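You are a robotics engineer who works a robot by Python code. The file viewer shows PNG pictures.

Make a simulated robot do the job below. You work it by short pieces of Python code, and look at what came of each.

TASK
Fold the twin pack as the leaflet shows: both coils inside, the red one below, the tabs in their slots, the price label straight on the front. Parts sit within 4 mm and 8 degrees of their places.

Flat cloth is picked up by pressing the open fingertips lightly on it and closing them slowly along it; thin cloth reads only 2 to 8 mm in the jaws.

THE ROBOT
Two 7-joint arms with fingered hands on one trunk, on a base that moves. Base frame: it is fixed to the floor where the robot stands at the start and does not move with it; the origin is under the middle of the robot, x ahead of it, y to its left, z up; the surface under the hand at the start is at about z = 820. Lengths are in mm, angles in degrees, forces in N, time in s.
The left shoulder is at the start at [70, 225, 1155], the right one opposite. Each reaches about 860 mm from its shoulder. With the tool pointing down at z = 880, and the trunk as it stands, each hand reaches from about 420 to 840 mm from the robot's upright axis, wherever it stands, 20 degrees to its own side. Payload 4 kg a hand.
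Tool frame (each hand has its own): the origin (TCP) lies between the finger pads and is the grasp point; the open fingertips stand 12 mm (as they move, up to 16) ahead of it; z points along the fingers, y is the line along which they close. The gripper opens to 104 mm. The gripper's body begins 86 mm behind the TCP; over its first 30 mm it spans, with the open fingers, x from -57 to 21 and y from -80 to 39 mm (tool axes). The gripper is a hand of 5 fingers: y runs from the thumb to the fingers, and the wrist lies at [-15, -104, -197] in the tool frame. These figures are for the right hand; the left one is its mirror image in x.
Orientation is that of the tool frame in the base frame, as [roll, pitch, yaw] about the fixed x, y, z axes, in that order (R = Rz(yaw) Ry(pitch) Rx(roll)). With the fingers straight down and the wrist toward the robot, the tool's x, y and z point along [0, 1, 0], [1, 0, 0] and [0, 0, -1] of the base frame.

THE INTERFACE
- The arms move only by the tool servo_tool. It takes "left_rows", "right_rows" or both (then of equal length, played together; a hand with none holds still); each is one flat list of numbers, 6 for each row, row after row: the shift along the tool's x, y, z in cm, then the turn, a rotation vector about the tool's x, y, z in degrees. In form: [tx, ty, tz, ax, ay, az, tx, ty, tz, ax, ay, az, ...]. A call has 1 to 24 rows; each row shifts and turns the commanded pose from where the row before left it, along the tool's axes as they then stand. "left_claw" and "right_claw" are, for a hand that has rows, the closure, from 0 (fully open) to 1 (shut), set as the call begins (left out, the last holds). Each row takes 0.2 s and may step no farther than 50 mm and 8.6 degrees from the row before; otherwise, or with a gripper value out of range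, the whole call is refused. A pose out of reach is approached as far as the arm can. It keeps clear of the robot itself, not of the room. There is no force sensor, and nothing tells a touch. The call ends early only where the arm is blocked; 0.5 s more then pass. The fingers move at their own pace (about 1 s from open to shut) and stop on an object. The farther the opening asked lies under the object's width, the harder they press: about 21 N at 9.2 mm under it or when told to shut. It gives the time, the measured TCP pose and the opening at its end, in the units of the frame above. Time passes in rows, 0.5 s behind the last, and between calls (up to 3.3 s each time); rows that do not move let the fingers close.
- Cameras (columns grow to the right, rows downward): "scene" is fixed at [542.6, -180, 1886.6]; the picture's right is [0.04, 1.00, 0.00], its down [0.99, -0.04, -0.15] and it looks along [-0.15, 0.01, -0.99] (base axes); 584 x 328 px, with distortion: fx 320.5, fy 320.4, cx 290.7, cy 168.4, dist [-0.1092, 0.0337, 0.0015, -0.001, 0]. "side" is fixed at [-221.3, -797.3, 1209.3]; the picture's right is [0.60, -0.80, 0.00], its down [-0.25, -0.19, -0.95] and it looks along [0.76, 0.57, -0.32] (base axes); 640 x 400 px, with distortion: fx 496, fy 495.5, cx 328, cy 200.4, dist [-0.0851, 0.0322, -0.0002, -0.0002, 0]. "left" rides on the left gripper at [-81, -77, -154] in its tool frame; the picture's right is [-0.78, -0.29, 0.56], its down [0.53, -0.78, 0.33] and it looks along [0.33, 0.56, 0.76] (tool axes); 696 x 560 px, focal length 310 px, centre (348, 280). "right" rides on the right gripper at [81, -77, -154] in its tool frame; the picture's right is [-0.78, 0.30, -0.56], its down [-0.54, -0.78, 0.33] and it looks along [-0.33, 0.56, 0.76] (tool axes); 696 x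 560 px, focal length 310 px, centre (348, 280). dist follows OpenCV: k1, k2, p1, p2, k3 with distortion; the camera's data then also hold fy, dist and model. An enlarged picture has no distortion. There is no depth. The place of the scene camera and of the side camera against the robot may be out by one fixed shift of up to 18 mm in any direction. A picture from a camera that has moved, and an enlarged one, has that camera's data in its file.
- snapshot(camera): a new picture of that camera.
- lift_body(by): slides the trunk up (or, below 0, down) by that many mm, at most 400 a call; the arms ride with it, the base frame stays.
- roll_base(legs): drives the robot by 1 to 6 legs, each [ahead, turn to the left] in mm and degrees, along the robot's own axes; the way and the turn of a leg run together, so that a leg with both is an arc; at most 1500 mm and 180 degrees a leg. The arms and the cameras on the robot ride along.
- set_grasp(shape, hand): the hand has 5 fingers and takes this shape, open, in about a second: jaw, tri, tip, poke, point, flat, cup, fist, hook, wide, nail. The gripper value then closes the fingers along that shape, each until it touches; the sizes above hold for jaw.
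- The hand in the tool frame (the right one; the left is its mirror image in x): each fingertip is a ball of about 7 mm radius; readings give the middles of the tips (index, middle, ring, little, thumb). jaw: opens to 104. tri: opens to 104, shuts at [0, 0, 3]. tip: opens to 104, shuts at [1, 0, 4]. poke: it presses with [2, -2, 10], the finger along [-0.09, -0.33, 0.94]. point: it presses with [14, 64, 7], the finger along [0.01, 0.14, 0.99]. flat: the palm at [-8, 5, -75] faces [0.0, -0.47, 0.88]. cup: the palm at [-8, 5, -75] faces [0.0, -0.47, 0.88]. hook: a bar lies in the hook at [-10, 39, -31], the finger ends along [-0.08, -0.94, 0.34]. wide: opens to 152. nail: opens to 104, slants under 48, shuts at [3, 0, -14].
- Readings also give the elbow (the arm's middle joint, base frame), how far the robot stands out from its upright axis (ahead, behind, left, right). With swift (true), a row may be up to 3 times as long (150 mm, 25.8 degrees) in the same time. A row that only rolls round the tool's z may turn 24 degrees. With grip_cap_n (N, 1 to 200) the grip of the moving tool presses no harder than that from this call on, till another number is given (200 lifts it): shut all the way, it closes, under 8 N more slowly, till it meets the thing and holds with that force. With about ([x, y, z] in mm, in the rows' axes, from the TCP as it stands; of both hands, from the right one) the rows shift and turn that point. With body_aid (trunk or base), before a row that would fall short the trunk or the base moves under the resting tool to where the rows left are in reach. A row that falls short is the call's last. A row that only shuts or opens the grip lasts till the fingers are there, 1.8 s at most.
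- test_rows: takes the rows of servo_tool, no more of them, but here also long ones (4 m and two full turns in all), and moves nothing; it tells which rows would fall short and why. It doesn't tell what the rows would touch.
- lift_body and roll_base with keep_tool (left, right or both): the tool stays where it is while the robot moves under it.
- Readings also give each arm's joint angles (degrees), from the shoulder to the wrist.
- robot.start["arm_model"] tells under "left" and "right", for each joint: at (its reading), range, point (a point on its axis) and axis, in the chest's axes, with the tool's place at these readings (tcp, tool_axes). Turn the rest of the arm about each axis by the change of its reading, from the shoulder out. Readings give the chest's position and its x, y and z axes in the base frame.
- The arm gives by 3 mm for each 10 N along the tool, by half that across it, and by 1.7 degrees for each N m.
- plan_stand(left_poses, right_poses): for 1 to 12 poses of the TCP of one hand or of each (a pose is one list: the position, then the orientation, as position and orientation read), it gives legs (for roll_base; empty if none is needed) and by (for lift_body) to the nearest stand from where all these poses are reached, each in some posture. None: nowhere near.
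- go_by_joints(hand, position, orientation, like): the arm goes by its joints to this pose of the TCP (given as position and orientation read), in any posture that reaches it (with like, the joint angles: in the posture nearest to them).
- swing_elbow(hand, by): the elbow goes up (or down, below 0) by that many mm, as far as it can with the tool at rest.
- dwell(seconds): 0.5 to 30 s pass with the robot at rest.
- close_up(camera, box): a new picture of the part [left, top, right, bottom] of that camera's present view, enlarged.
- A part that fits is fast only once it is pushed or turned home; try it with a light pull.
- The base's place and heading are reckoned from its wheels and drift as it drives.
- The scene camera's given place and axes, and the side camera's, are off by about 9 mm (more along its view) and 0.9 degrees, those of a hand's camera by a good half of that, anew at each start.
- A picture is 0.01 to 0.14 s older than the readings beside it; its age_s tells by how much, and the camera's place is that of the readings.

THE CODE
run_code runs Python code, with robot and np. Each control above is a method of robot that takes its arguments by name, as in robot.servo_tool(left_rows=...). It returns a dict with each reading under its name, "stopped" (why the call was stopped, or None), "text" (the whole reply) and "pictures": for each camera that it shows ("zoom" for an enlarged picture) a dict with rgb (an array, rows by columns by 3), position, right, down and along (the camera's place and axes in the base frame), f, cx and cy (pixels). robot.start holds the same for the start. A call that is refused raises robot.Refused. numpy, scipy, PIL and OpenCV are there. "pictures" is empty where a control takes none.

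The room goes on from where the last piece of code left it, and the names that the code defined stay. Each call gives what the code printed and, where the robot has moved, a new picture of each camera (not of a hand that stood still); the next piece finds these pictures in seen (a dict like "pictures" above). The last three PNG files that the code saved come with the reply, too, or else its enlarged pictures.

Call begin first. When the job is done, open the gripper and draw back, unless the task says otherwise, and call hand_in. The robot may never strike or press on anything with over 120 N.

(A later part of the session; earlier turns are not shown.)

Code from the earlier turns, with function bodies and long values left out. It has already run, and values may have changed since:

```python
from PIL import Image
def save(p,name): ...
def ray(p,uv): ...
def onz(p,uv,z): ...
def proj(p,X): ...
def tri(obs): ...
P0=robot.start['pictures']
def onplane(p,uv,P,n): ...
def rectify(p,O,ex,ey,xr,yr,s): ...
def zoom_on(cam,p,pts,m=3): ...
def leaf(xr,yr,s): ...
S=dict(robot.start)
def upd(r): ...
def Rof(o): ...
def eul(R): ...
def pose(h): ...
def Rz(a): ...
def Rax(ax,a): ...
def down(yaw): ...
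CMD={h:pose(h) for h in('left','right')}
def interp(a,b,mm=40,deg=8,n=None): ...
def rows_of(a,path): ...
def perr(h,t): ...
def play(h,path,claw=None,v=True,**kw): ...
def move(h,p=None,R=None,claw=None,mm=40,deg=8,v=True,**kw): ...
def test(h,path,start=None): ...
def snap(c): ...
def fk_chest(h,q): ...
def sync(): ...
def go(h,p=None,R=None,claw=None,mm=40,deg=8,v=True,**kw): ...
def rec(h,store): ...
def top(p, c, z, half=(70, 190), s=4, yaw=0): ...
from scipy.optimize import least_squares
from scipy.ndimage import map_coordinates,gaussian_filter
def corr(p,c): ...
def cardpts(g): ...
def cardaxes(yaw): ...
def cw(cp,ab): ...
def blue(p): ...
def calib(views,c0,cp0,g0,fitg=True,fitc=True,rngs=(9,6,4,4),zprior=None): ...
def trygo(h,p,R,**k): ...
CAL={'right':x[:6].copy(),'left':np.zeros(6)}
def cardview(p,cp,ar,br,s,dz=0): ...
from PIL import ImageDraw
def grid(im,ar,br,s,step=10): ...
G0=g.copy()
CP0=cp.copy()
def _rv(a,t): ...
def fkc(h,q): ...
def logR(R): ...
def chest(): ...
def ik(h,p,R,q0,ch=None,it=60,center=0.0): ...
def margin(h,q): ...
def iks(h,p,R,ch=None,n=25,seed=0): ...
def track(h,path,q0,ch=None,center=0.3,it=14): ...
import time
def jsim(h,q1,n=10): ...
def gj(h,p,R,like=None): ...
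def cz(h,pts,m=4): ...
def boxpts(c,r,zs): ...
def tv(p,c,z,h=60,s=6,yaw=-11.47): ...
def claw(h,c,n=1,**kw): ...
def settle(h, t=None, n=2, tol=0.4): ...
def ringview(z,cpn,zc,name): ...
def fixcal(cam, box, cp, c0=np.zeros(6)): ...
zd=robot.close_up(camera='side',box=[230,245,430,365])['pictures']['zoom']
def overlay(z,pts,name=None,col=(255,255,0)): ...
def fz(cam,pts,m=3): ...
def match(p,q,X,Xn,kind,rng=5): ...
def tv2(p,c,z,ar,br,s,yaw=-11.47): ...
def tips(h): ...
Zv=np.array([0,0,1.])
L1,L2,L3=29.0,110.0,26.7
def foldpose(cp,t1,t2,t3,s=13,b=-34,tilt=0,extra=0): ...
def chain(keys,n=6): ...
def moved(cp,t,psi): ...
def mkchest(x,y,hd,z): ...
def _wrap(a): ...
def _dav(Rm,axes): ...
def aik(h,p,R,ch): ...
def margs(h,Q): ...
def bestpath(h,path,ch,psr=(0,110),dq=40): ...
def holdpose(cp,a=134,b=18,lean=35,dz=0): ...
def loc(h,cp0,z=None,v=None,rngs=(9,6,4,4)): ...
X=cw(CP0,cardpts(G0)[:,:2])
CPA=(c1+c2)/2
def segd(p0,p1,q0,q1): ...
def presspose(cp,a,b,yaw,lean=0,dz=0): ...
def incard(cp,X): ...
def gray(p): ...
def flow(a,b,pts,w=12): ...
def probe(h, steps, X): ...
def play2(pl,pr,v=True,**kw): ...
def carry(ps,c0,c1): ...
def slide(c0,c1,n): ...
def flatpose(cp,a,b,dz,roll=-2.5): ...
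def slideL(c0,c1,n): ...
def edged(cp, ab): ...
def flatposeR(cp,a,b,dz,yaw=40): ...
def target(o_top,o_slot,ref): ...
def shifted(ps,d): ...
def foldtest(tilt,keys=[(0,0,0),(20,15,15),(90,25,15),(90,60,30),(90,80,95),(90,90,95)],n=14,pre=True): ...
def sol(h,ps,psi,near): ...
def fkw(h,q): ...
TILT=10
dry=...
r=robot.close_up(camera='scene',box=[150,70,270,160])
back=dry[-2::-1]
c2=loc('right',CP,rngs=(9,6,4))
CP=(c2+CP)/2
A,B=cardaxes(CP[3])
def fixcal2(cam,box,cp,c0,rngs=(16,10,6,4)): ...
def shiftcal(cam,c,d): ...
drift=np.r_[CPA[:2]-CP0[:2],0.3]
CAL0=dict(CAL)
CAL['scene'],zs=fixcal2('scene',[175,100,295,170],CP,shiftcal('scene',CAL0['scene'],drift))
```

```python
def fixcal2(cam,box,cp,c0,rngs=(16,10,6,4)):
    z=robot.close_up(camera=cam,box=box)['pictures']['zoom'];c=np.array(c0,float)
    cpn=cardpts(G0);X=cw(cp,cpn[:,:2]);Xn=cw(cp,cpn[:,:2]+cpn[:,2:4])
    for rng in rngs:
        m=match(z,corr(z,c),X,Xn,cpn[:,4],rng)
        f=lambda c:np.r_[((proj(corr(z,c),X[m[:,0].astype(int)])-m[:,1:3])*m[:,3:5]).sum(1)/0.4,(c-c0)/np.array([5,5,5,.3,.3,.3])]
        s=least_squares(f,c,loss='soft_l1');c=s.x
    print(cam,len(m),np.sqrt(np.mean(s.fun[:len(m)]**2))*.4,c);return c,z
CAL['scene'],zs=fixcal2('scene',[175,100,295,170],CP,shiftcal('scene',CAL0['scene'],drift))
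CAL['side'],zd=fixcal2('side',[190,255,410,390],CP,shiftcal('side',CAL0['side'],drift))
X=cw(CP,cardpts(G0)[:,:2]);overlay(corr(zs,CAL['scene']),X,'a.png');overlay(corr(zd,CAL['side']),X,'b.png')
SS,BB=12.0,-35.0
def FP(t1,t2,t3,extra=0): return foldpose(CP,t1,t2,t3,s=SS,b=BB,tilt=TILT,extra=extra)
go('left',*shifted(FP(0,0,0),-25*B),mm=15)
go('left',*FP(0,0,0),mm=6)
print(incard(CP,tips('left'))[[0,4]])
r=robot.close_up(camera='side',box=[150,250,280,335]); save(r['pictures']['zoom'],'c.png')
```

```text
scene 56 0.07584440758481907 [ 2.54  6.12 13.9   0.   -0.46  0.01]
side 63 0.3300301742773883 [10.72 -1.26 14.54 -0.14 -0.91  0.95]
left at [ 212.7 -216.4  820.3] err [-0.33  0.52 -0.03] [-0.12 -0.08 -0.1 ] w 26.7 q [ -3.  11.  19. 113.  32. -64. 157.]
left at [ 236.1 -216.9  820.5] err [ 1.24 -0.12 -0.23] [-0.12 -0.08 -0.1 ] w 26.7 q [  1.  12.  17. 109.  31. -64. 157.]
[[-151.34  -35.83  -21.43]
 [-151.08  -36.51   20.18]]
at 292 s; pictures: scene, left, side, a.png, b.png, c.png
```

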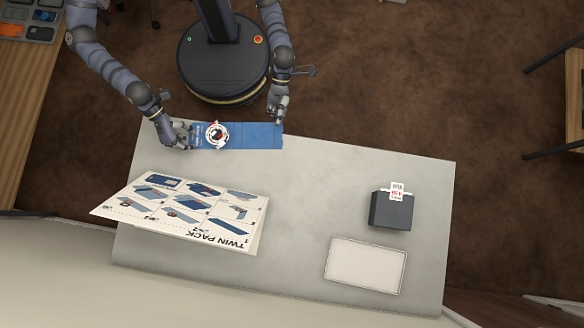

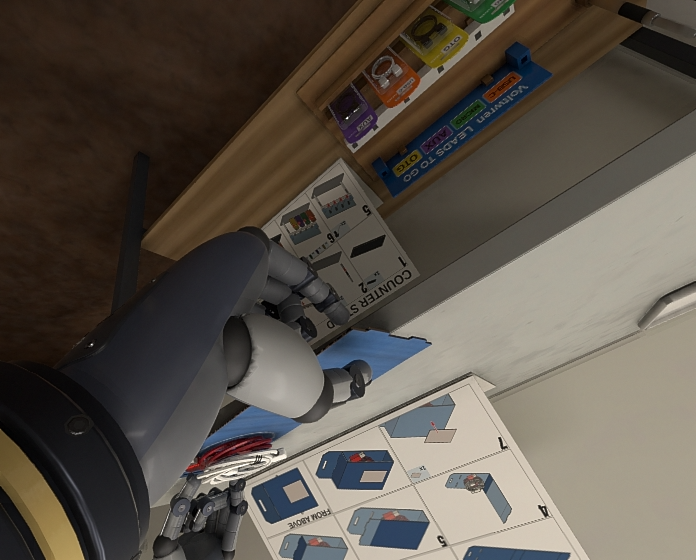

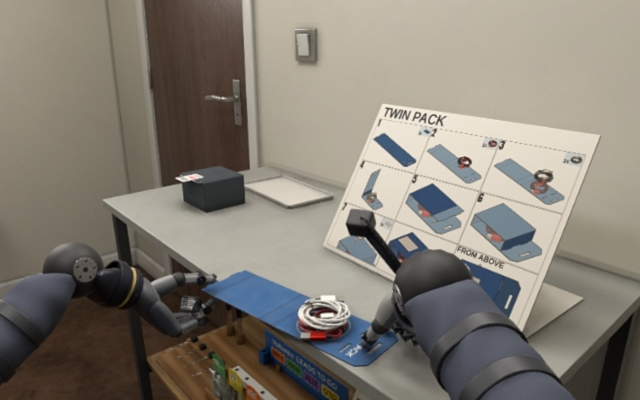

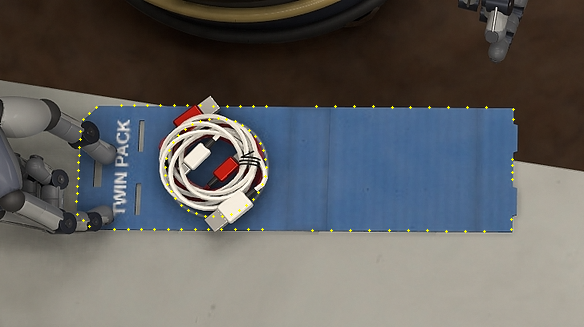

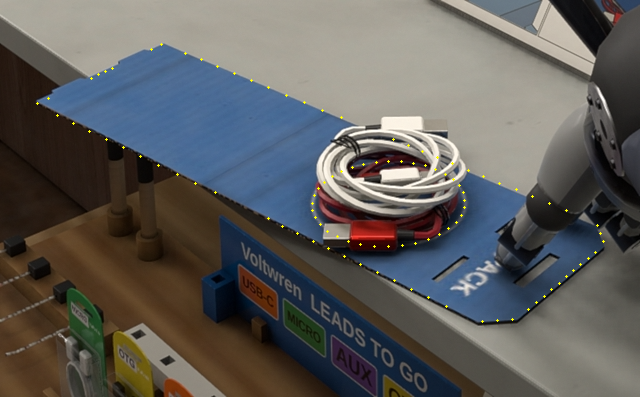

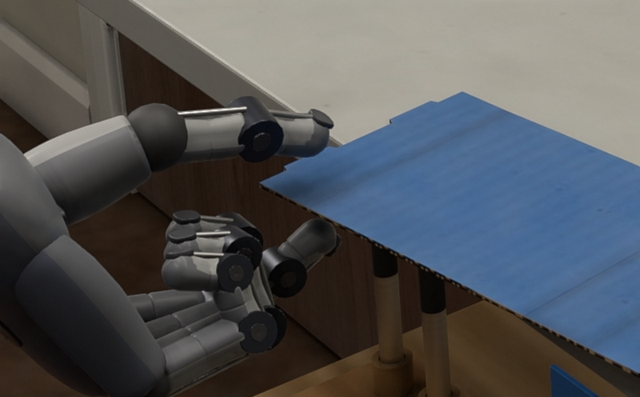

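```python
go('left',*shifted(FP(0,0,0),[0.6,0,0.8]),v=False)
claw('left',0.9,n=3,grip_cap_n=7);print(S['left_gripper_width'],incard(CP,tips('left'))[[0,4]])
claw('left',1.0,n=6,grip_cap_n=7);print(S['left_gripper_width'],incard(CP,tips('left'))[[0,4]],S['left_fingertips'])
claw('left',1.0,n=3,grip_cap_n=12);print(S['left_gripper_width'],incard(CP,tips('left'))[[0,4]],S['left_fingertips'])
r=robot.close_up(camera='side',box=[165,255,265,320]); save(r['pictures']['zoom'],'a.png')
r=robot.close_up(camera='left',box=[270,270,450,415]); save(r['pictures']['zoom'],'b.png')
r=robot.close_up(camera='scene',box=[230,95,320,155]); save(r['pictures']['zoom'],'c.png')
```

```text
11.3 [[-152.52  -31.78  -12.22]
 [-151.52  -32.92   13.38]]
0.0 [[-152.59  -32.07   -6.92]
 [-151.23  -33.82    6.88]] [[-2.1, 7.3, 4.1], [9.1, -2.4, -58.7], [24.9, -6.2, -65.2], [36.7, -6.5, -69.7], [-0.5, -6.5, 2.6]]
0.0 [[-152.37  -32.66   -5.52]
 [-150.74  -33.85    5.78]] [[-1.6, 6.0, 3.6], [8.4, -2.3, -58.4], [25.1, -6.1, -64.5], [37.1, -4.1, -70.7], [0.2, -5.3, 2.7]]
at 298 s; pictures: scene, left, side, a.png, b.png, c.png
```

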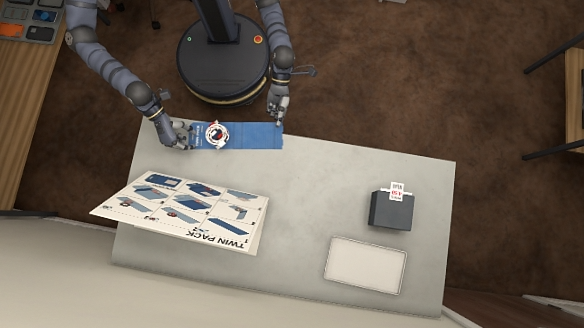

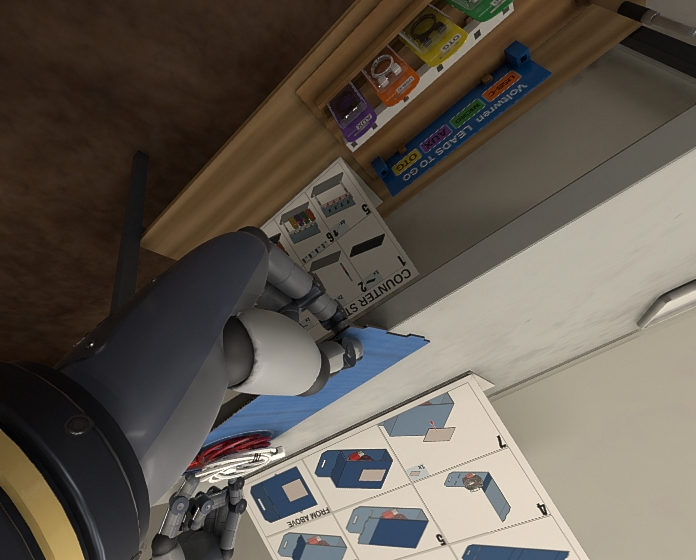

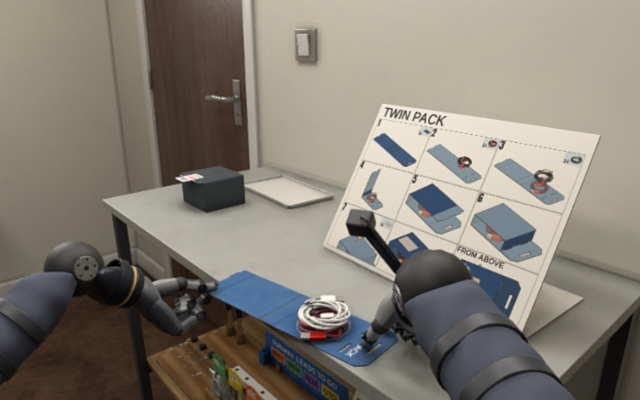

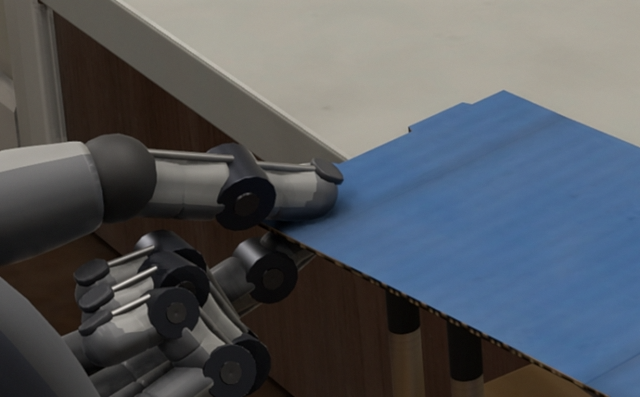

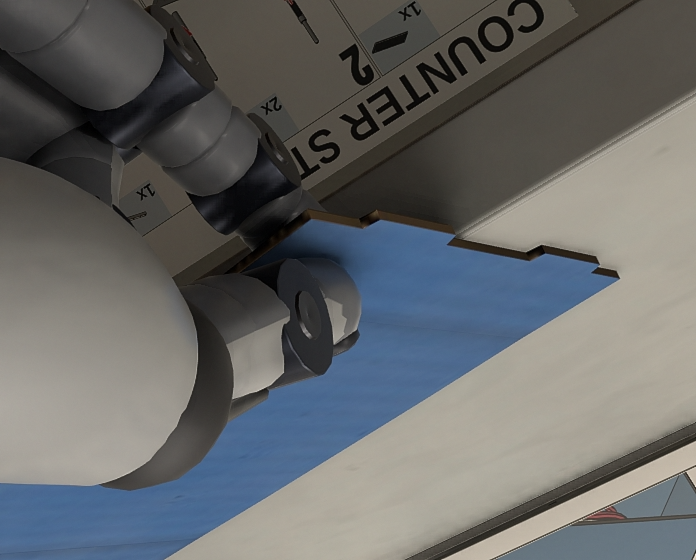

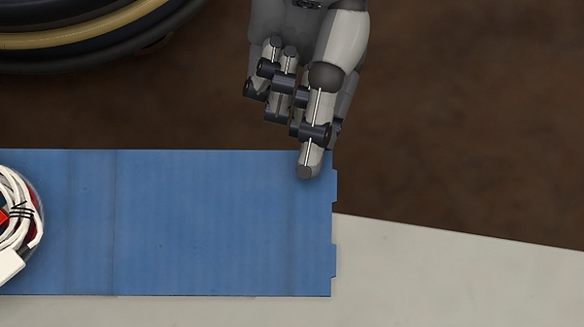

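```python
claw('left',1.0,n=2,grip_cap_n=9)
HW=46.8
def chainpts(cp,th):
    A,B=cardaxes(cp[3]);d=lambda f:-np.cos(np.radians(f))*A+np.sin(np.radians(f))*Zv
    O=np.array(cp[:3])-0.75*Zv;f=np.cumsum(th);J=[O,O+L1*d(f[0])];J.append(J[1]+L2*d(f[1]));J.append(J[2]+L3*d(f[2]))
    X=[];N=[]
    for k,n in enumerate((4,12,5)):
        for t in np.linspace(0.15,0.85,n):
            for sg in(-1,1):X.append(J[k]+(J[k+1]-J[k])*t+sg*HW*B);N.append(sg*B)
    for b in(-43,-39,-8,-3,3,8,39,43):X.append(J[3]+b*B);N.append(d(f[2]))
    for b in(-28,-20,20,28):X.append(J[3]+3*d(f[2])+b*B);N.append(d(f[2]))
    for k in(1,2):
        for b in np.linspace(-38,38,7):X.append(J[k]+b*B);N.append((d(f[k-1])-d(f[k]))/(np.linalg.norm(d(f[k-1])-d(f[k]))+1e-6)+1e-3*d(f[k]))
    return np.array(X),np.array(N),np.array(J)
def drawchain(z,cp,th,I=None):
    I=I or Image.fromarray(np.asarray(z['rgb']));d=ImageDraw.Draw(I);A,B=cardaxes(cp[3]);J=chainpts(cp,th)[2]
    J=np.vstack([J[0]+143*A,J])
    for sg in(-1,1):
        for k in range(4):
            for u,v in proj(z,[J[k]+(J[k+1]-J[k])*t+sg*HW*B for t in np.linspace(0,1,(10,4,10,4)[k])]):d.ellipse([u-1,v-1,u+1,v+1],fill=(255,255,0))
    return I
def views(cp,th,cams=('side','right','scene','left')):
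    X,N,J=chainpts(cp,th);X=np.vstack([X,cw(cp,[[0,-47],[0,47],[120,-47],[120,47]])]);o={}
    for c in cams:
        o[c]=fz(c,X,8) if c in('side','scene') else corr(snap(c),CAL[c])
    return o
def fitchain(V,cp,th0,rngs=(14,9,6,4),w=10.):
    th=np.array(th0,float)
    for rng in rngs:
        X,N,_=chainpts(cp,th);M={c:match(v,v,X,X+N,np.zeros(len(X)),rng) for c,v in V.items()}
        def f(t):
            X=chainpts(cp,t)[0]
            return np.concatenate([((proj(V[c],X[m[:,0].astype(int)])-m[:,1:3])*m[:,3:5]).sum(1) for c,m in M.items() if len(m)]+[(t-th0)/w])
        s=least_squares(f,th,loss='soft_l1');th=s.x
    print('angles',th,'n',{c:len(m) for c,m in M.items()},'rms',round(float(np.sqrt(np.mean(s.fun**2))),2));return th
def look(th0,cams=('side','right','scene')):
    V=views(CP,th0,cams);th=fitchain(V,CP,th0)
    for c,n in zip(cams,'abc'):drawchain(V[c],CP,th).save(n+'.png')
    return th,V
TH=(0,0,0);OFF=np.array([0.6,0,0.3])
def fold(keys,n=4,extra=0):
    global TH
    path=[shifted(FP(*k,extra=extra),OFF) for k in chain([TH]+list(keys),n)[1:]]
    t=test('left',path[::max(1,int(np.ceil(len(path)/23)))]+[path[-1]])
    if not t.startswith('every'):print(t);raise RuntimeError('unreachable')
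    play('left',path);TH=tuple(keys[-1]);print(np.array(S['left_fingertips'])[[0,4]].tolist(),'right',perr('right',CMD['right'])[0])
fold([(3,8,3),(12,16,5)],n=3)
th,V=look(TH)
```

```text
left at [ 236.9 -232.7  885.2] err [ 0.34  0.15 -0.09] [ 0.14 -0.01 -0.16] w 0.0 q [  5.  14.   4. 119.  -1. -72. 156.]
[[-0.8, 7.0, 3.2], [0.3, -5.3, 3.0]] right [ 0.1   1.26 -2.13]
angles [17.15 10.01  0.85] n {'side': 46, 'right': 21, 'scene': 51} rms 1.01
at 301 s; pictures: scene, left, side, a.png, b.png, c.png
```

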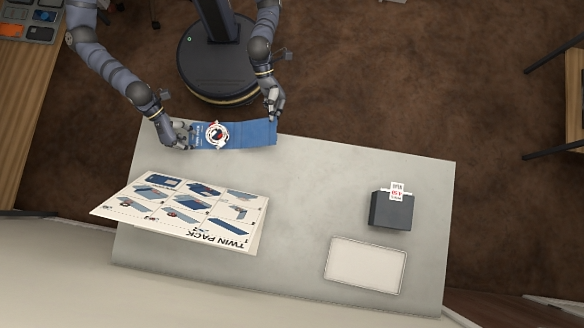

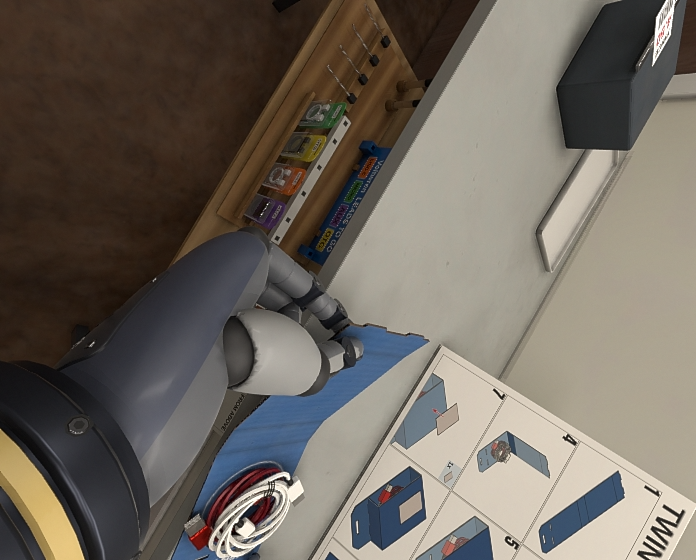

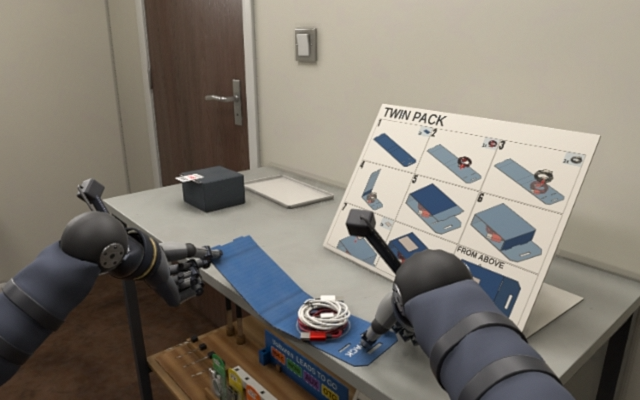

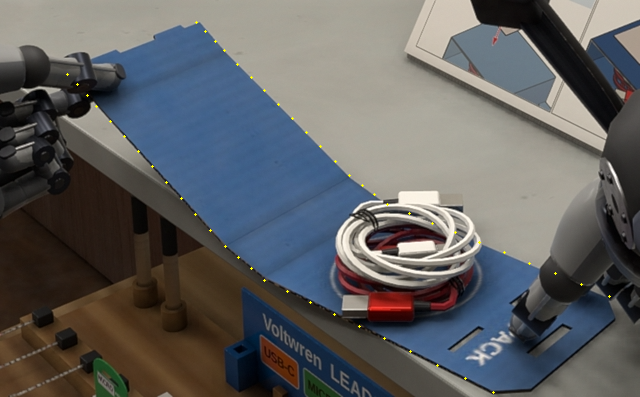

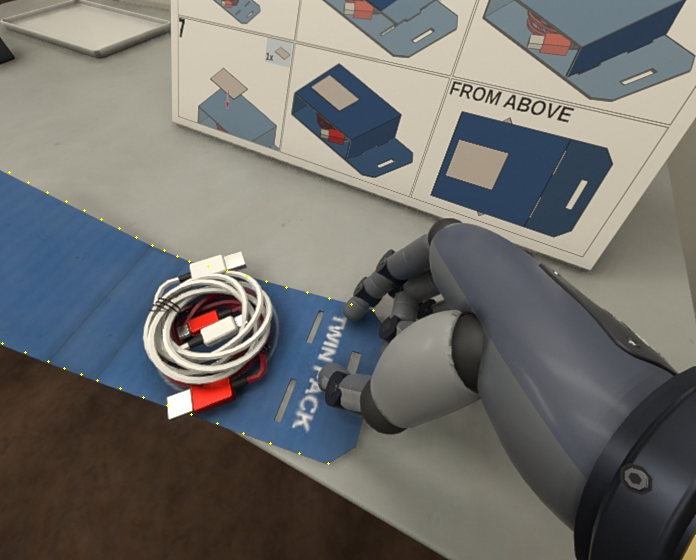

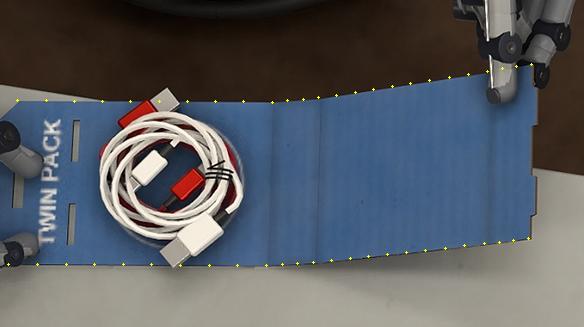

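```python
fold([(50,24,8)]);th,V=look(TH)
fold([(88,25,10)]);th,V=look(TH)
```

```text
left at [ 233.2 -317.1  961.1] err [ 0.16 -0.71 -0.09] [ 0.07  0.28 -0.13] w 0.0 q [ 13.  13. -24. 119. -48. -83. 142.]
[[-0.8, 7.0, 3.2], [0.3, -5.3, 3.0]] right [ 0.1   1.16 -2.13]
angles [55.48 16.75 17.41] n {'side': 41, 'right': 21, 'scene': 24} rms 1.43
left at [ 229.  -418.4  962.3] err [-0.16  1.14 -0.92] [ 0.07  0.18 -0.09] w 0.0 q [ 20.  12. -47. 104. -78. -85. 130.]
[[-0.8, 7.0, 3.2], [0.3, -5.3, 3.0]] right [ 0.1   1.26 -2.13]
angles [ 77.52  41.76 -14.25] n {'side': 8, 'right': 2, 'scene': 24} rms 1.67
at 307 s; pictures: scene, left, side, a.png, b.png, c.png
```

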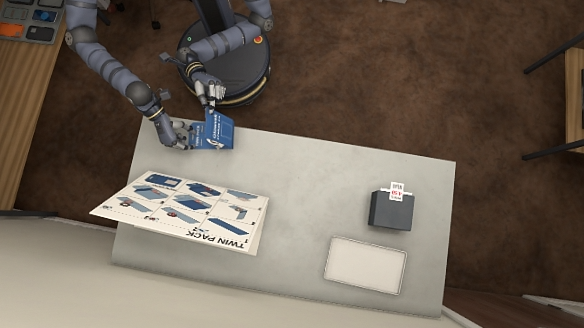

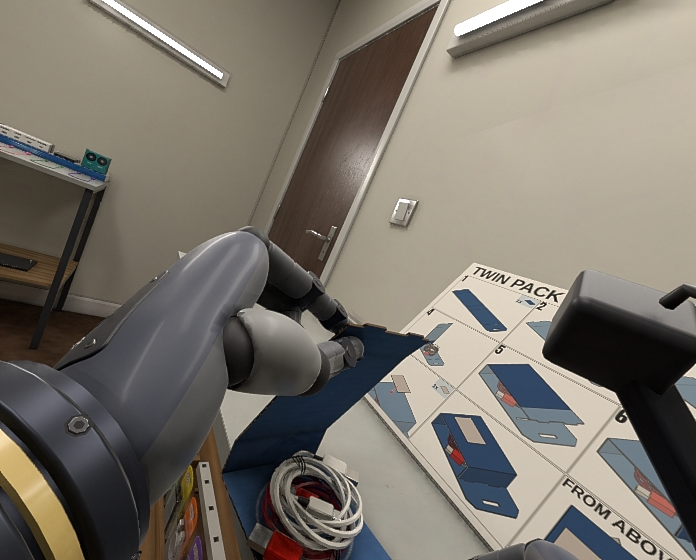

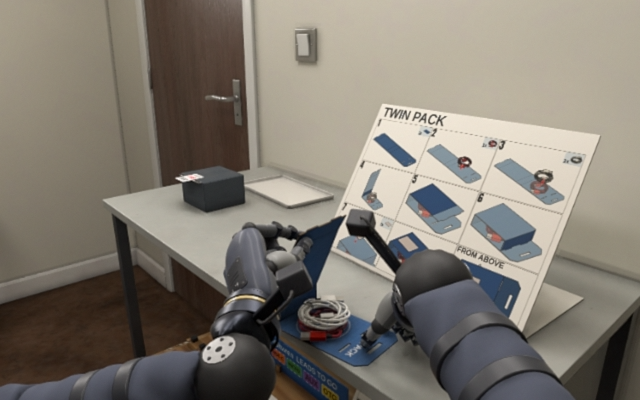

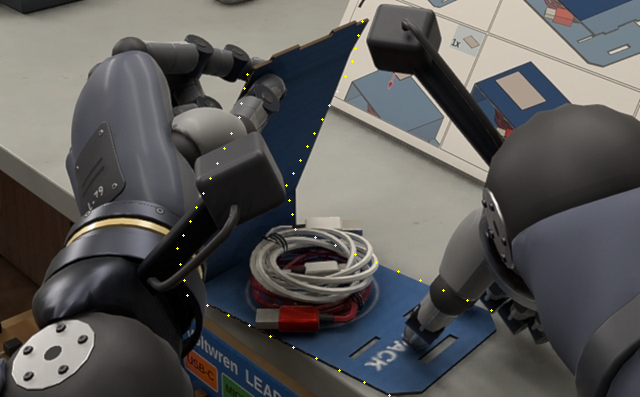

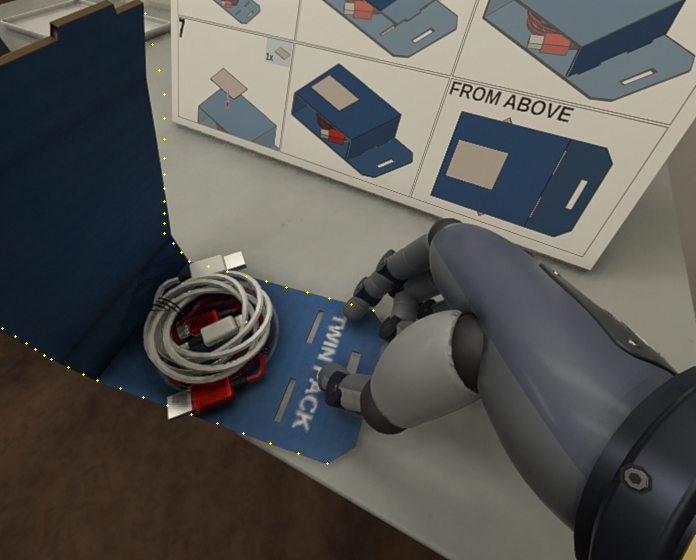

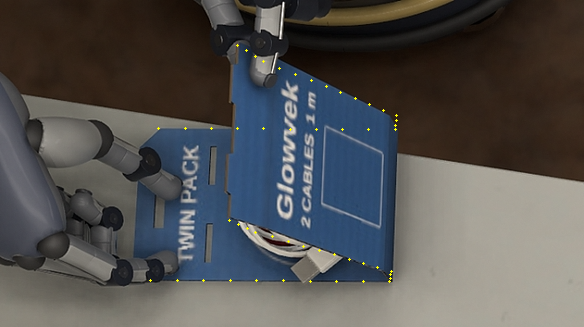

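```python
def match2(p,X,Xn,rng=5):
    if '_c' not in p:
        im=gaussian_filter(np.asarray(p['rgb']).astype(float),(0.6,0.6,0));p['_c']=(im[...,2]-im[...,0])/(im[...,2]+im[...,0]+10);p['_i']=im
    b=p['_c'];uv=proj(p,X);un=proj(p,Xn)-uv;L=np.linalg.norm(un,axis=1);un/=L[:,None]
    dep=(X-p['position'])@p['along'];out=[];ts=np.arange(-rng,rng+.01,0.25);H,W=b.shape
    for i in range(len(X)):
        P=uv[i]+ts[:,None]*un[i]
        if dep[i]<20 or P[:,0].min()<2 or P[:,1].min()<2 or P[:,0].max()>W-3 or P[:,1].max()>H-3:continue
        s=map_coordinates(b,[P[:,1],P[:,0]],order=1)
        if s[:4].mean()<0.2 or s[-4:].mean()>0.02 or s[-4:].mean()<-0.45:continue
        c=np.stack([map_coordinates(p['_i'][...,k],[P[:,1],P[:,0]],order=1) for k in range(3)],1)
        d=c[-4:].mean(0)-c[:4].mean(0);g=np.gradient(c@d);w=np.clip(g-g.max()*0.4,0,None)
        if w.sum()<=0:continue
        t=(w*ts).sum()/w.sum();out.append((i,*(uv[i]+t*un[i]),*un[i]))
    return np.array(out).reshape(-1,5)
def fitchain(V,cp,th0,rngs=(12,8,6,4),w=15.):
    th=np.array(th0,float);th0=th.copy()
    for rng in rngs:
        X,N,_=chainpts(cp,th);X=X[:-14];N=N[:-14];M={c:match2(v,X,X+N,rng) for c,v in V.items()}
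        def f(t):
            X=chainpts(cp,t)[0]
            return np.concatenate([((proj(V[c],X[m[:,0].astype(int)])-m[:,1:3])*m[:,3:5]).sum(1) for c,m in M.items() if len(m)]+[(t-th0)/w])
        s=least_squares(f,th,loss='cauchy');th=s.x
    print('angles',th,'sum',round(th.sum(),1),'n',{c:len(m) for c,m in M.items()},'med',round(float(np.median(np.abs(s.fun))),2));return th
th,V=look(TH)
```

```text
angles [89.93 23.22  0.94] sum 114.1 n {'side': 3, 'right': 27, 'scene': 30} med 0.8
at 307 s; pictures: a.png, b.png, c.png
```

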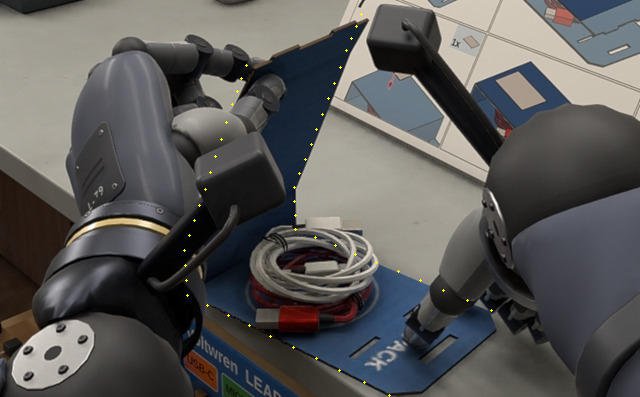

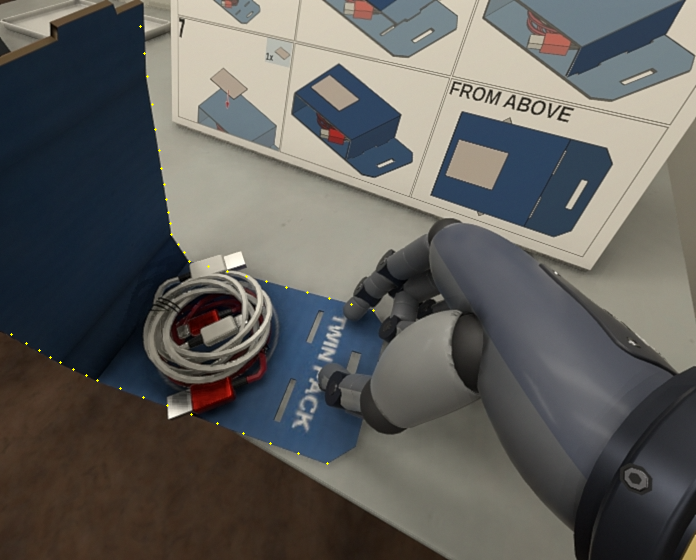

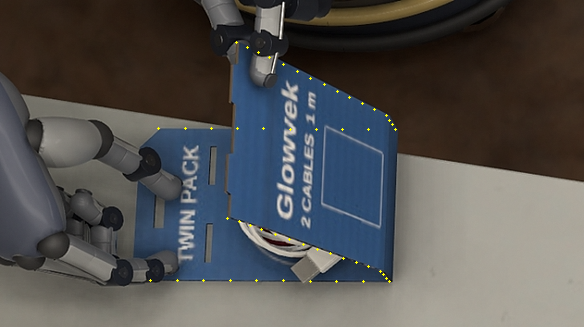

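```python
fold([(101,27,8)],n=3);th,V=look((103,25,1))
for c in(0.85,0.7,0.55):
    claw('left',c,n=4);V=views(CP,th,('side','right','scene'));th=fitchain(V,CP,th+[-2,-1,0],rngs=(18,12,8,5));print(S['left_gripper_width'])
for c,n in zip(V,'abc'):drawchain(V[c],CP,th).save(n+'.png')
```

```text
left at [ 227.9 -451.3  944.6] err [-0.58  0.59 -0.12] [-0.02  0.31 -0.22] w 0.0 q [ 21.  11. -52.  96. -86. -85. 127.]
[[-0.8, 7.0, 3.2], [0.3, -5.3, 3.0]] right [ 0.1   1.16 -2.13]
angles [96.91 29.19 17.69] sum 143.8 n {'side': 0, 'right': 4, 'scene': 30} med 0.63
angles [98.39 25.26  4.77] sum 128.4 n {'side': 2, 'right': 18, 'scene': 32} med 0.28
15.4
angles [97.1  23.36  6.57] sum 127.0 n {'side': 2, 'right': 19, 'scene': 35} med 0.49
30.6
angles [96.85 19.82 10.71] sum 127.4 n {'side': 2, 'right': 24, 'scene': 35} med 0.63
44.9
at 313 s; pictures: scene, left, side, a.png, b.png, c.png
```

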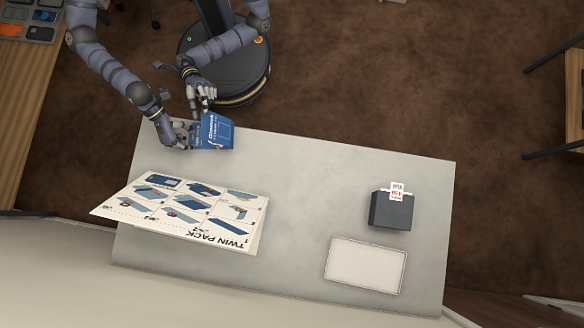

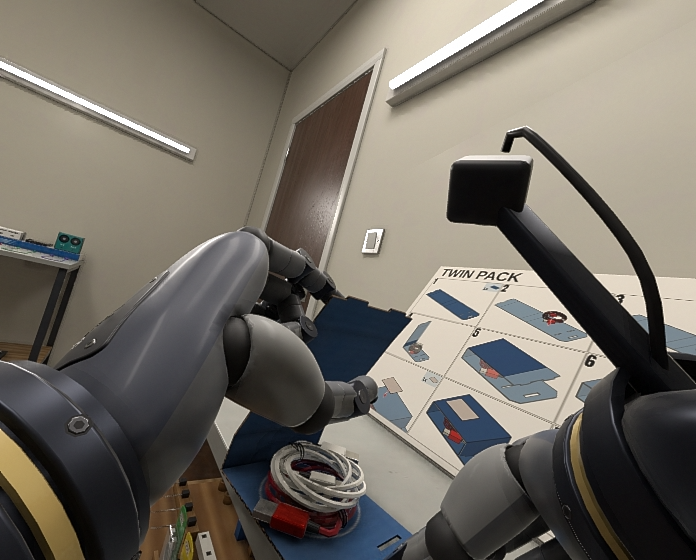

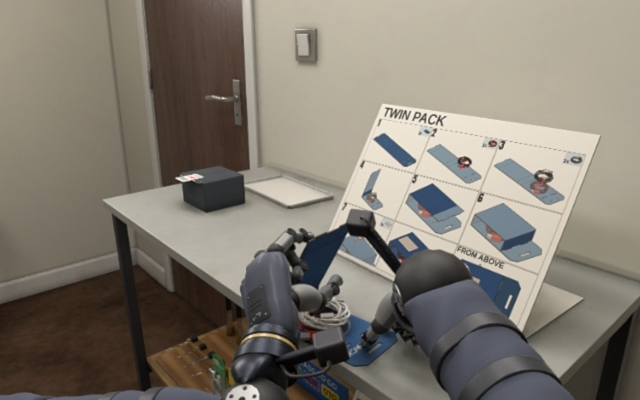

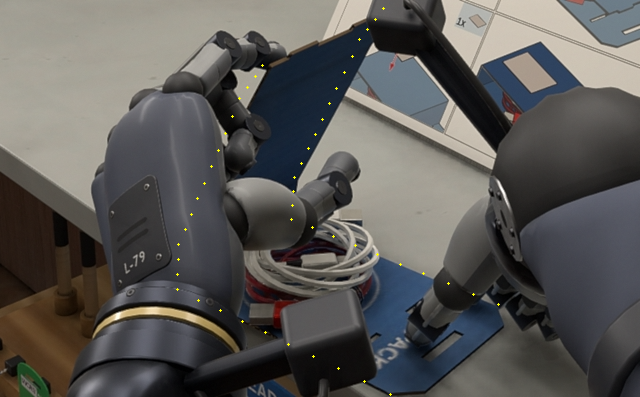

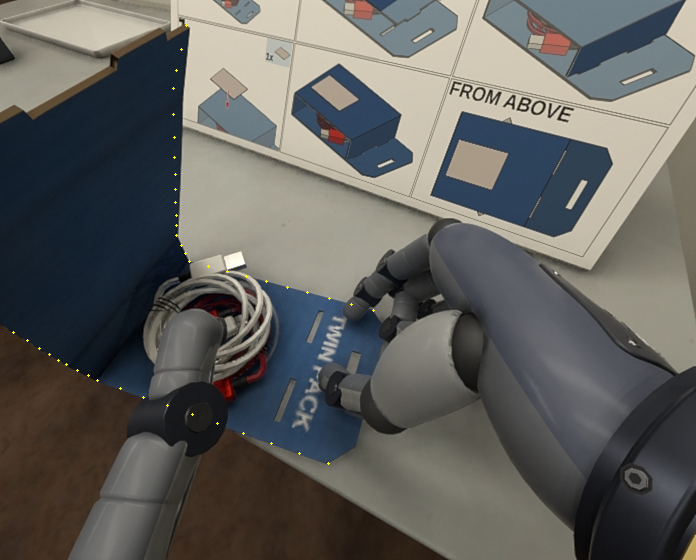

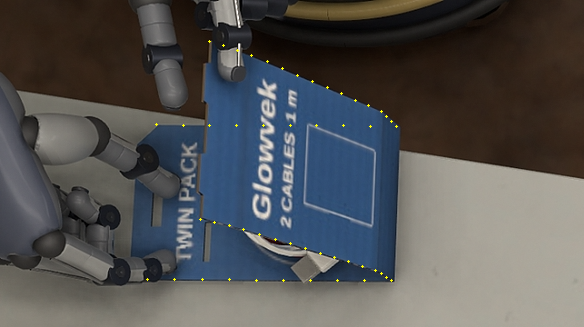

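```python
pl=snap('left');ims=[]
for c in(0.4,0.25):
    claw('left',c,n=4);V=views(CP,th,('side','right','scene','left'));th=fitchain(V,CP,th+[-2,-1,-2],rngs=(18,12,8,5));print(S['left_gripper_width'],flow(pl,V['left'],[(368,303),(405,315)]));pl=V['left']
for c,n in zip(('left','right','scene'),'abc'):drawchain(V[c],CP,th).save(n+'.png')
```

```text
angles [95.22 20.61  0.14] sum 116.0 n {'side': 13, 'right': 27, 'scene': 31, 'left': 34} med 0.71
63.5 [[-5.98 -6.43]
 [-5.29 -5.66]]
angles [93.47 19.89  0.96] sum 114.3 n {'side': 8, 'right': 31, 'scene': 32, 'left': 35} med 0.73
80.5 [[-5.56 -4.48]
 [-4.89 -3.85]]
at 315 s; pictures: scene, left, side, a.png, b.png, c.png
```

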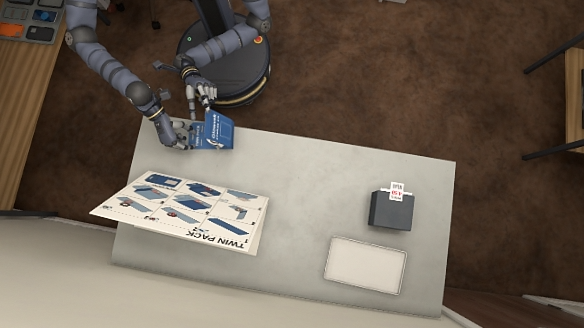

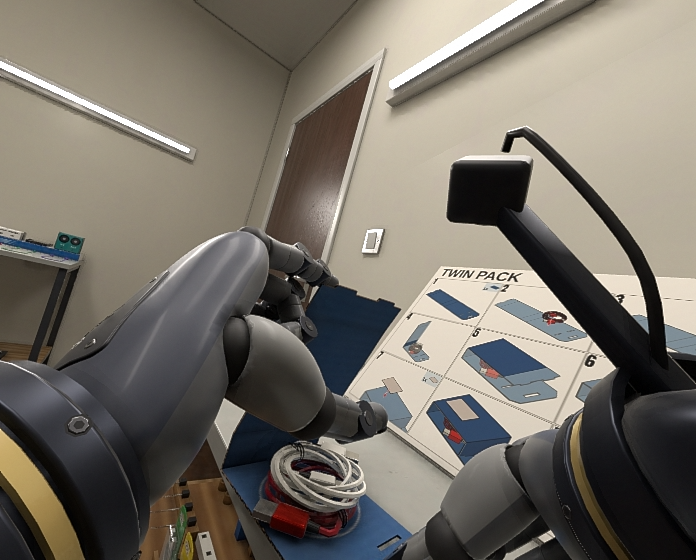

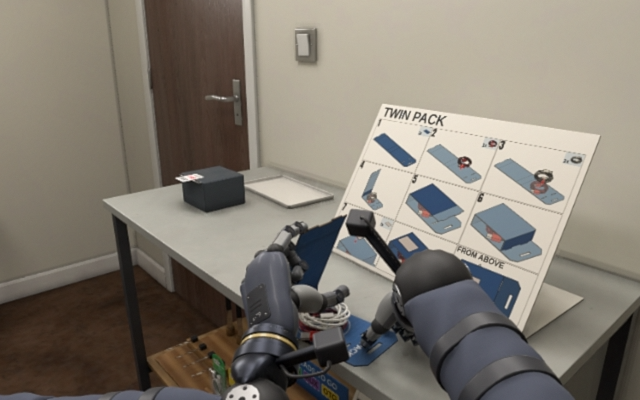

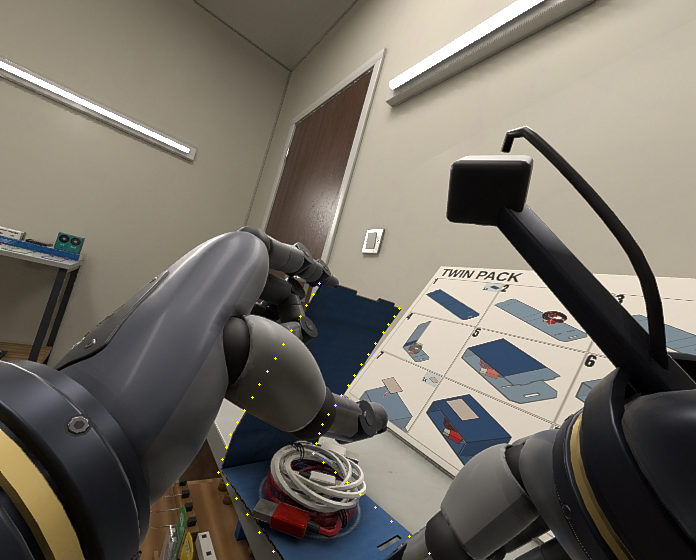

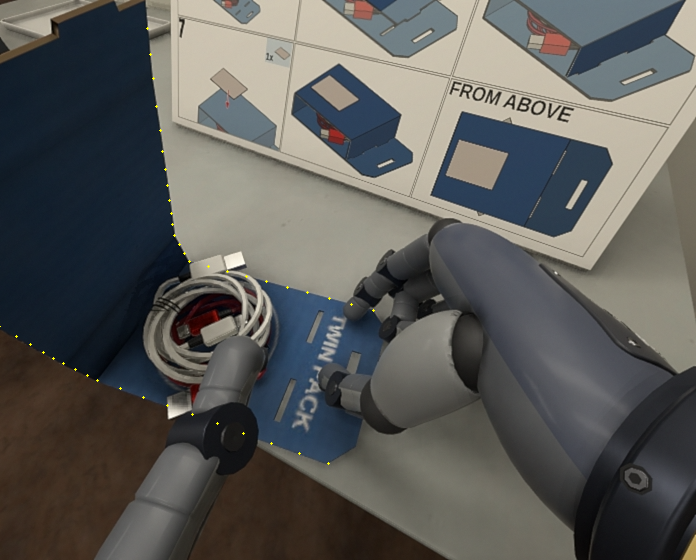

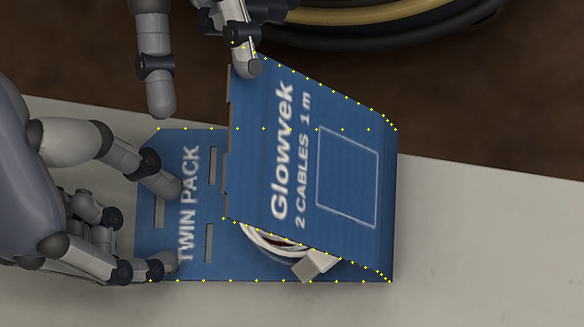

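```python
for c in(0.45,0.65,0.85):claw('left',c,n=3)
claw('left',1.0,n=6,grip_cap_n=7);claw('left',1.0,n=2,grip_cap_n=10)
print(S['left_fingertips'])
V=views(CP,th,('side','right','scene','left'));th=fitchain(V,CP,(101,27,2),rngs=(18,12,8,5))
def pinchat(th):
    J=chainpts(CP,th)[2];d=(J[3]-J[2])/L3;T=tips('left')[[0,4]]-J[2];n=np.cross(B,d)
    return np.stack([T@d,T@B,T@n],1)
print(pinchat(th))
for c,n in zip(('right','scene'),'bc'):drawchain(V[c],CP,th).save(n+'.png')
z=corr(robot.close_up(camera='left',box=[270,270,450,415])['pictures']['zoom'],CAL['left']);drawchain(z,CP,th).save('a.png')
```

```text
[[-5.9, 3.6, 4.4], [9.4, -1.4, -58.5], [25.0, -4.5, -65.9], [37.7, -5.8, -71.2], [-0.9, -7.8, 3.2]]
angles [111.85  12.24  36.06] sum 160.2 n {'side': 0, 'right': 8, 'scene': 29, 'left': 15} med 0.6
[[ 14.61 -31.61  -7.83]
 [ 15.02 -33.62   4.5 ]]
at 323 s; pictures: scene, left, side, b.png, c.png, a.png
```

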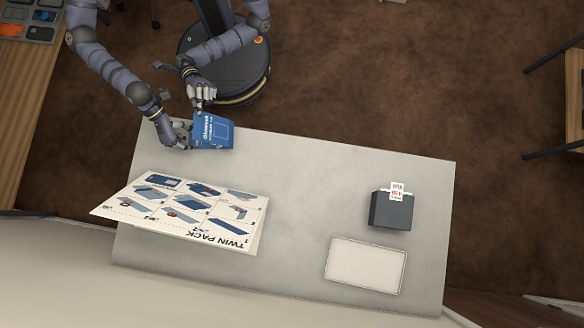

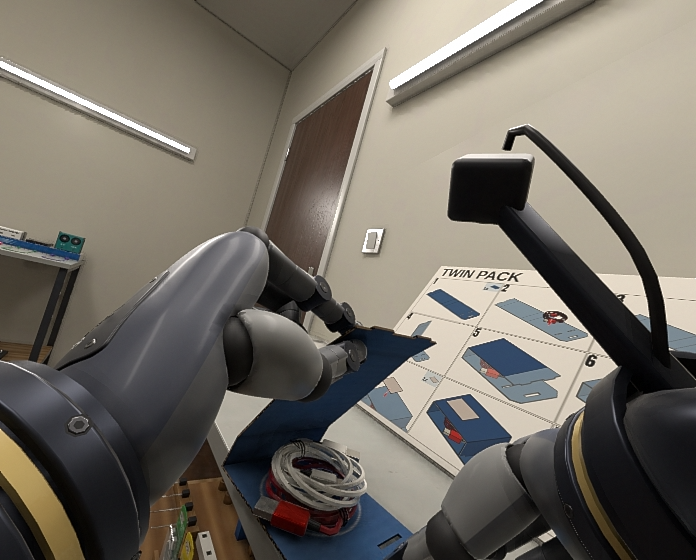

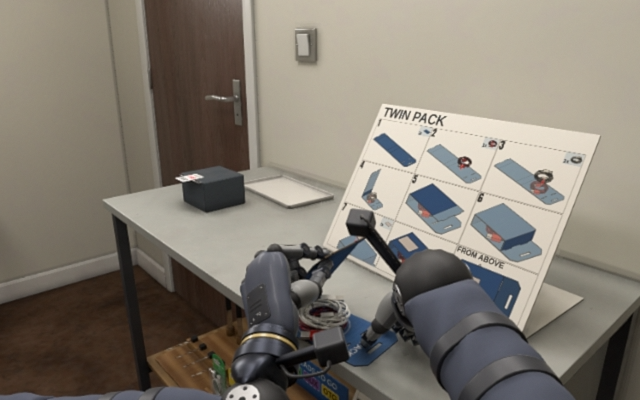

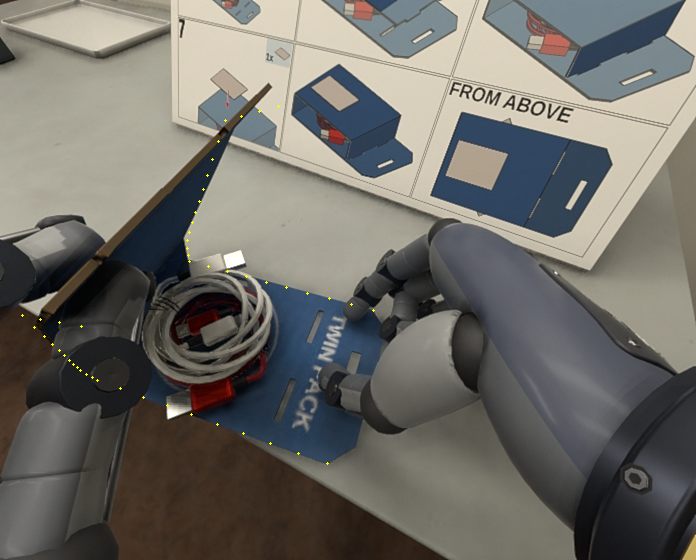

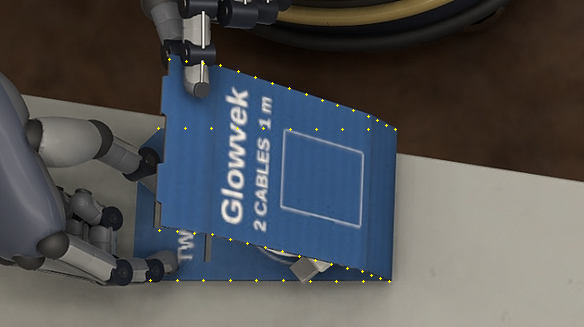

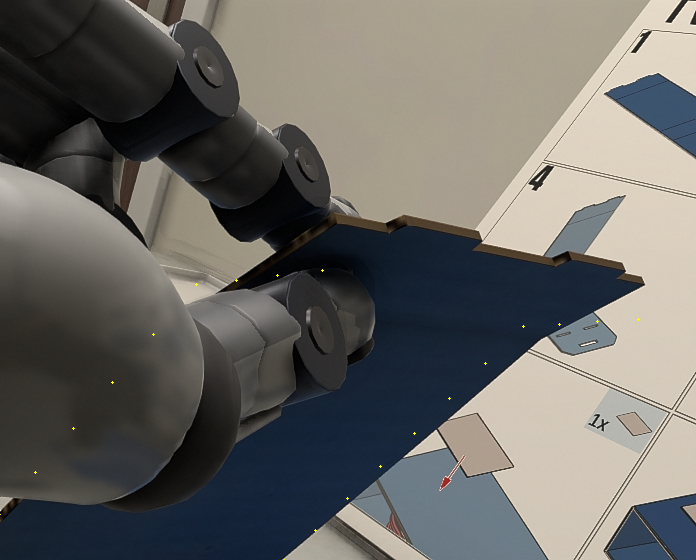

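```python
TK=1.5
def chain2(cp,th,cam):
    A,B=cardaxes(cp[3]);d=lambda f:-np.cos(np.radians(f))*A+np.sin(np.radians(f))*Zv
    nn=lambda f:np.sin(np.radians(f))*A+np.cos(np.radians(f))*Zv
    O=np.array(cp[:3])-TK/2*Zv;f=np.cumsum(th);J=[O,O+L1*d(f[0])];J.append(J[1]+L2*d(f[1]));J.append(J[2]+L3*d(f[2]))
    X=[];N=[];sgn=[np.sign((cam-J[k])@nn(f[k]))*TK/2*nn(f[k]) for k in range(3)]
    for k,n in enumerate((5,12,7)):
        for t in np.linspace(0.12,0.88,n):
            for sg in(-1,1):X.append(J[k]+(J[k+1]-J[k])*t+sg*HW*B+sgn[k]);N.append(sg*B)
    for b in(-43,-39,-8,-3,3,8,39,43):X.append(J[3]+b*B+sgn[2]);N.append(d(f[2]))
    for b in(-30,-24,-18,18,24,30):X.append(J[3]+3*d(f[2])+b*B+sgn[2]);N.append(d(f[2]))
    return np.array(X),np.array(N)
def fit1(V,cp,th0,rngs,pin):
    th=np.array(th0,float);th0=th.copy()
    for rng in rngs:
        M={}
        for c,v in V.items():
            X,N=chain2(cp,th,v['position']);M[c]=match2(v,X,X+N,rng)
        def f(t):
            o=[((proj(V[c],chain2(cp,t,V[c]['position'])[0][m[:,0].astype(int)])-m[:,1:3])*m[:,3:5]).sum(1) for c,m in M.items() if len(m)]
            if pin:o.append([pinchat(t)[:,2].mean()/0.7])
            return np.concatenate(o+[(t-th0)/25])
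        s=least_squares(f,th,loss='cauchy',max_nfev=12);th=s.x
    return th,float(np.exp(-s.fun**2/2).sum()),{c:len(m) for c,m in M.items()}
def fitchain(V,cp,th0,rngs=(12,7,4),pin=False,ds=([0,0,0],[5,-6,0],[-5,6,0],[0,0,12],[0,0,-12],[0,2,-22],[0,-2,22])):
    rs=sorted([fit1(V,cp,np.array(th0,float)+d,rngs,pin) for d in ds],key=lambda r:-r[1]);th=rs[0][0]
    print('angles',th,'sum',round(th.sum(),1),'score',round(rs[0][1]),rs[0][2],'2nd',rs[1][0],round(rs[1][1]));return th
V['lz']=z
t0=time.time();th=fitchain(V,CP,(100,25,15),pin=True);print(pinchat(th),time.time()-t0)
for c,n in zip(('lz','right','scene'),'abc'):drawchain(V[c],CP,th).save(n+'.png')
```

```text
angles [110.55  14.59  24.33] sum 149.5 score 47 {'side': 0, 'right': 8, 'scene': 31, 'left': 13, 'lz': 1} 2nd [112.31  12.19  26.25] 31
[[ 15.38 -31.61  -6.29]
 [ 13.49 -33.62   5.91]] 10.500808477401733
at 323 s; pictures: a.png, b.png, c.png
```

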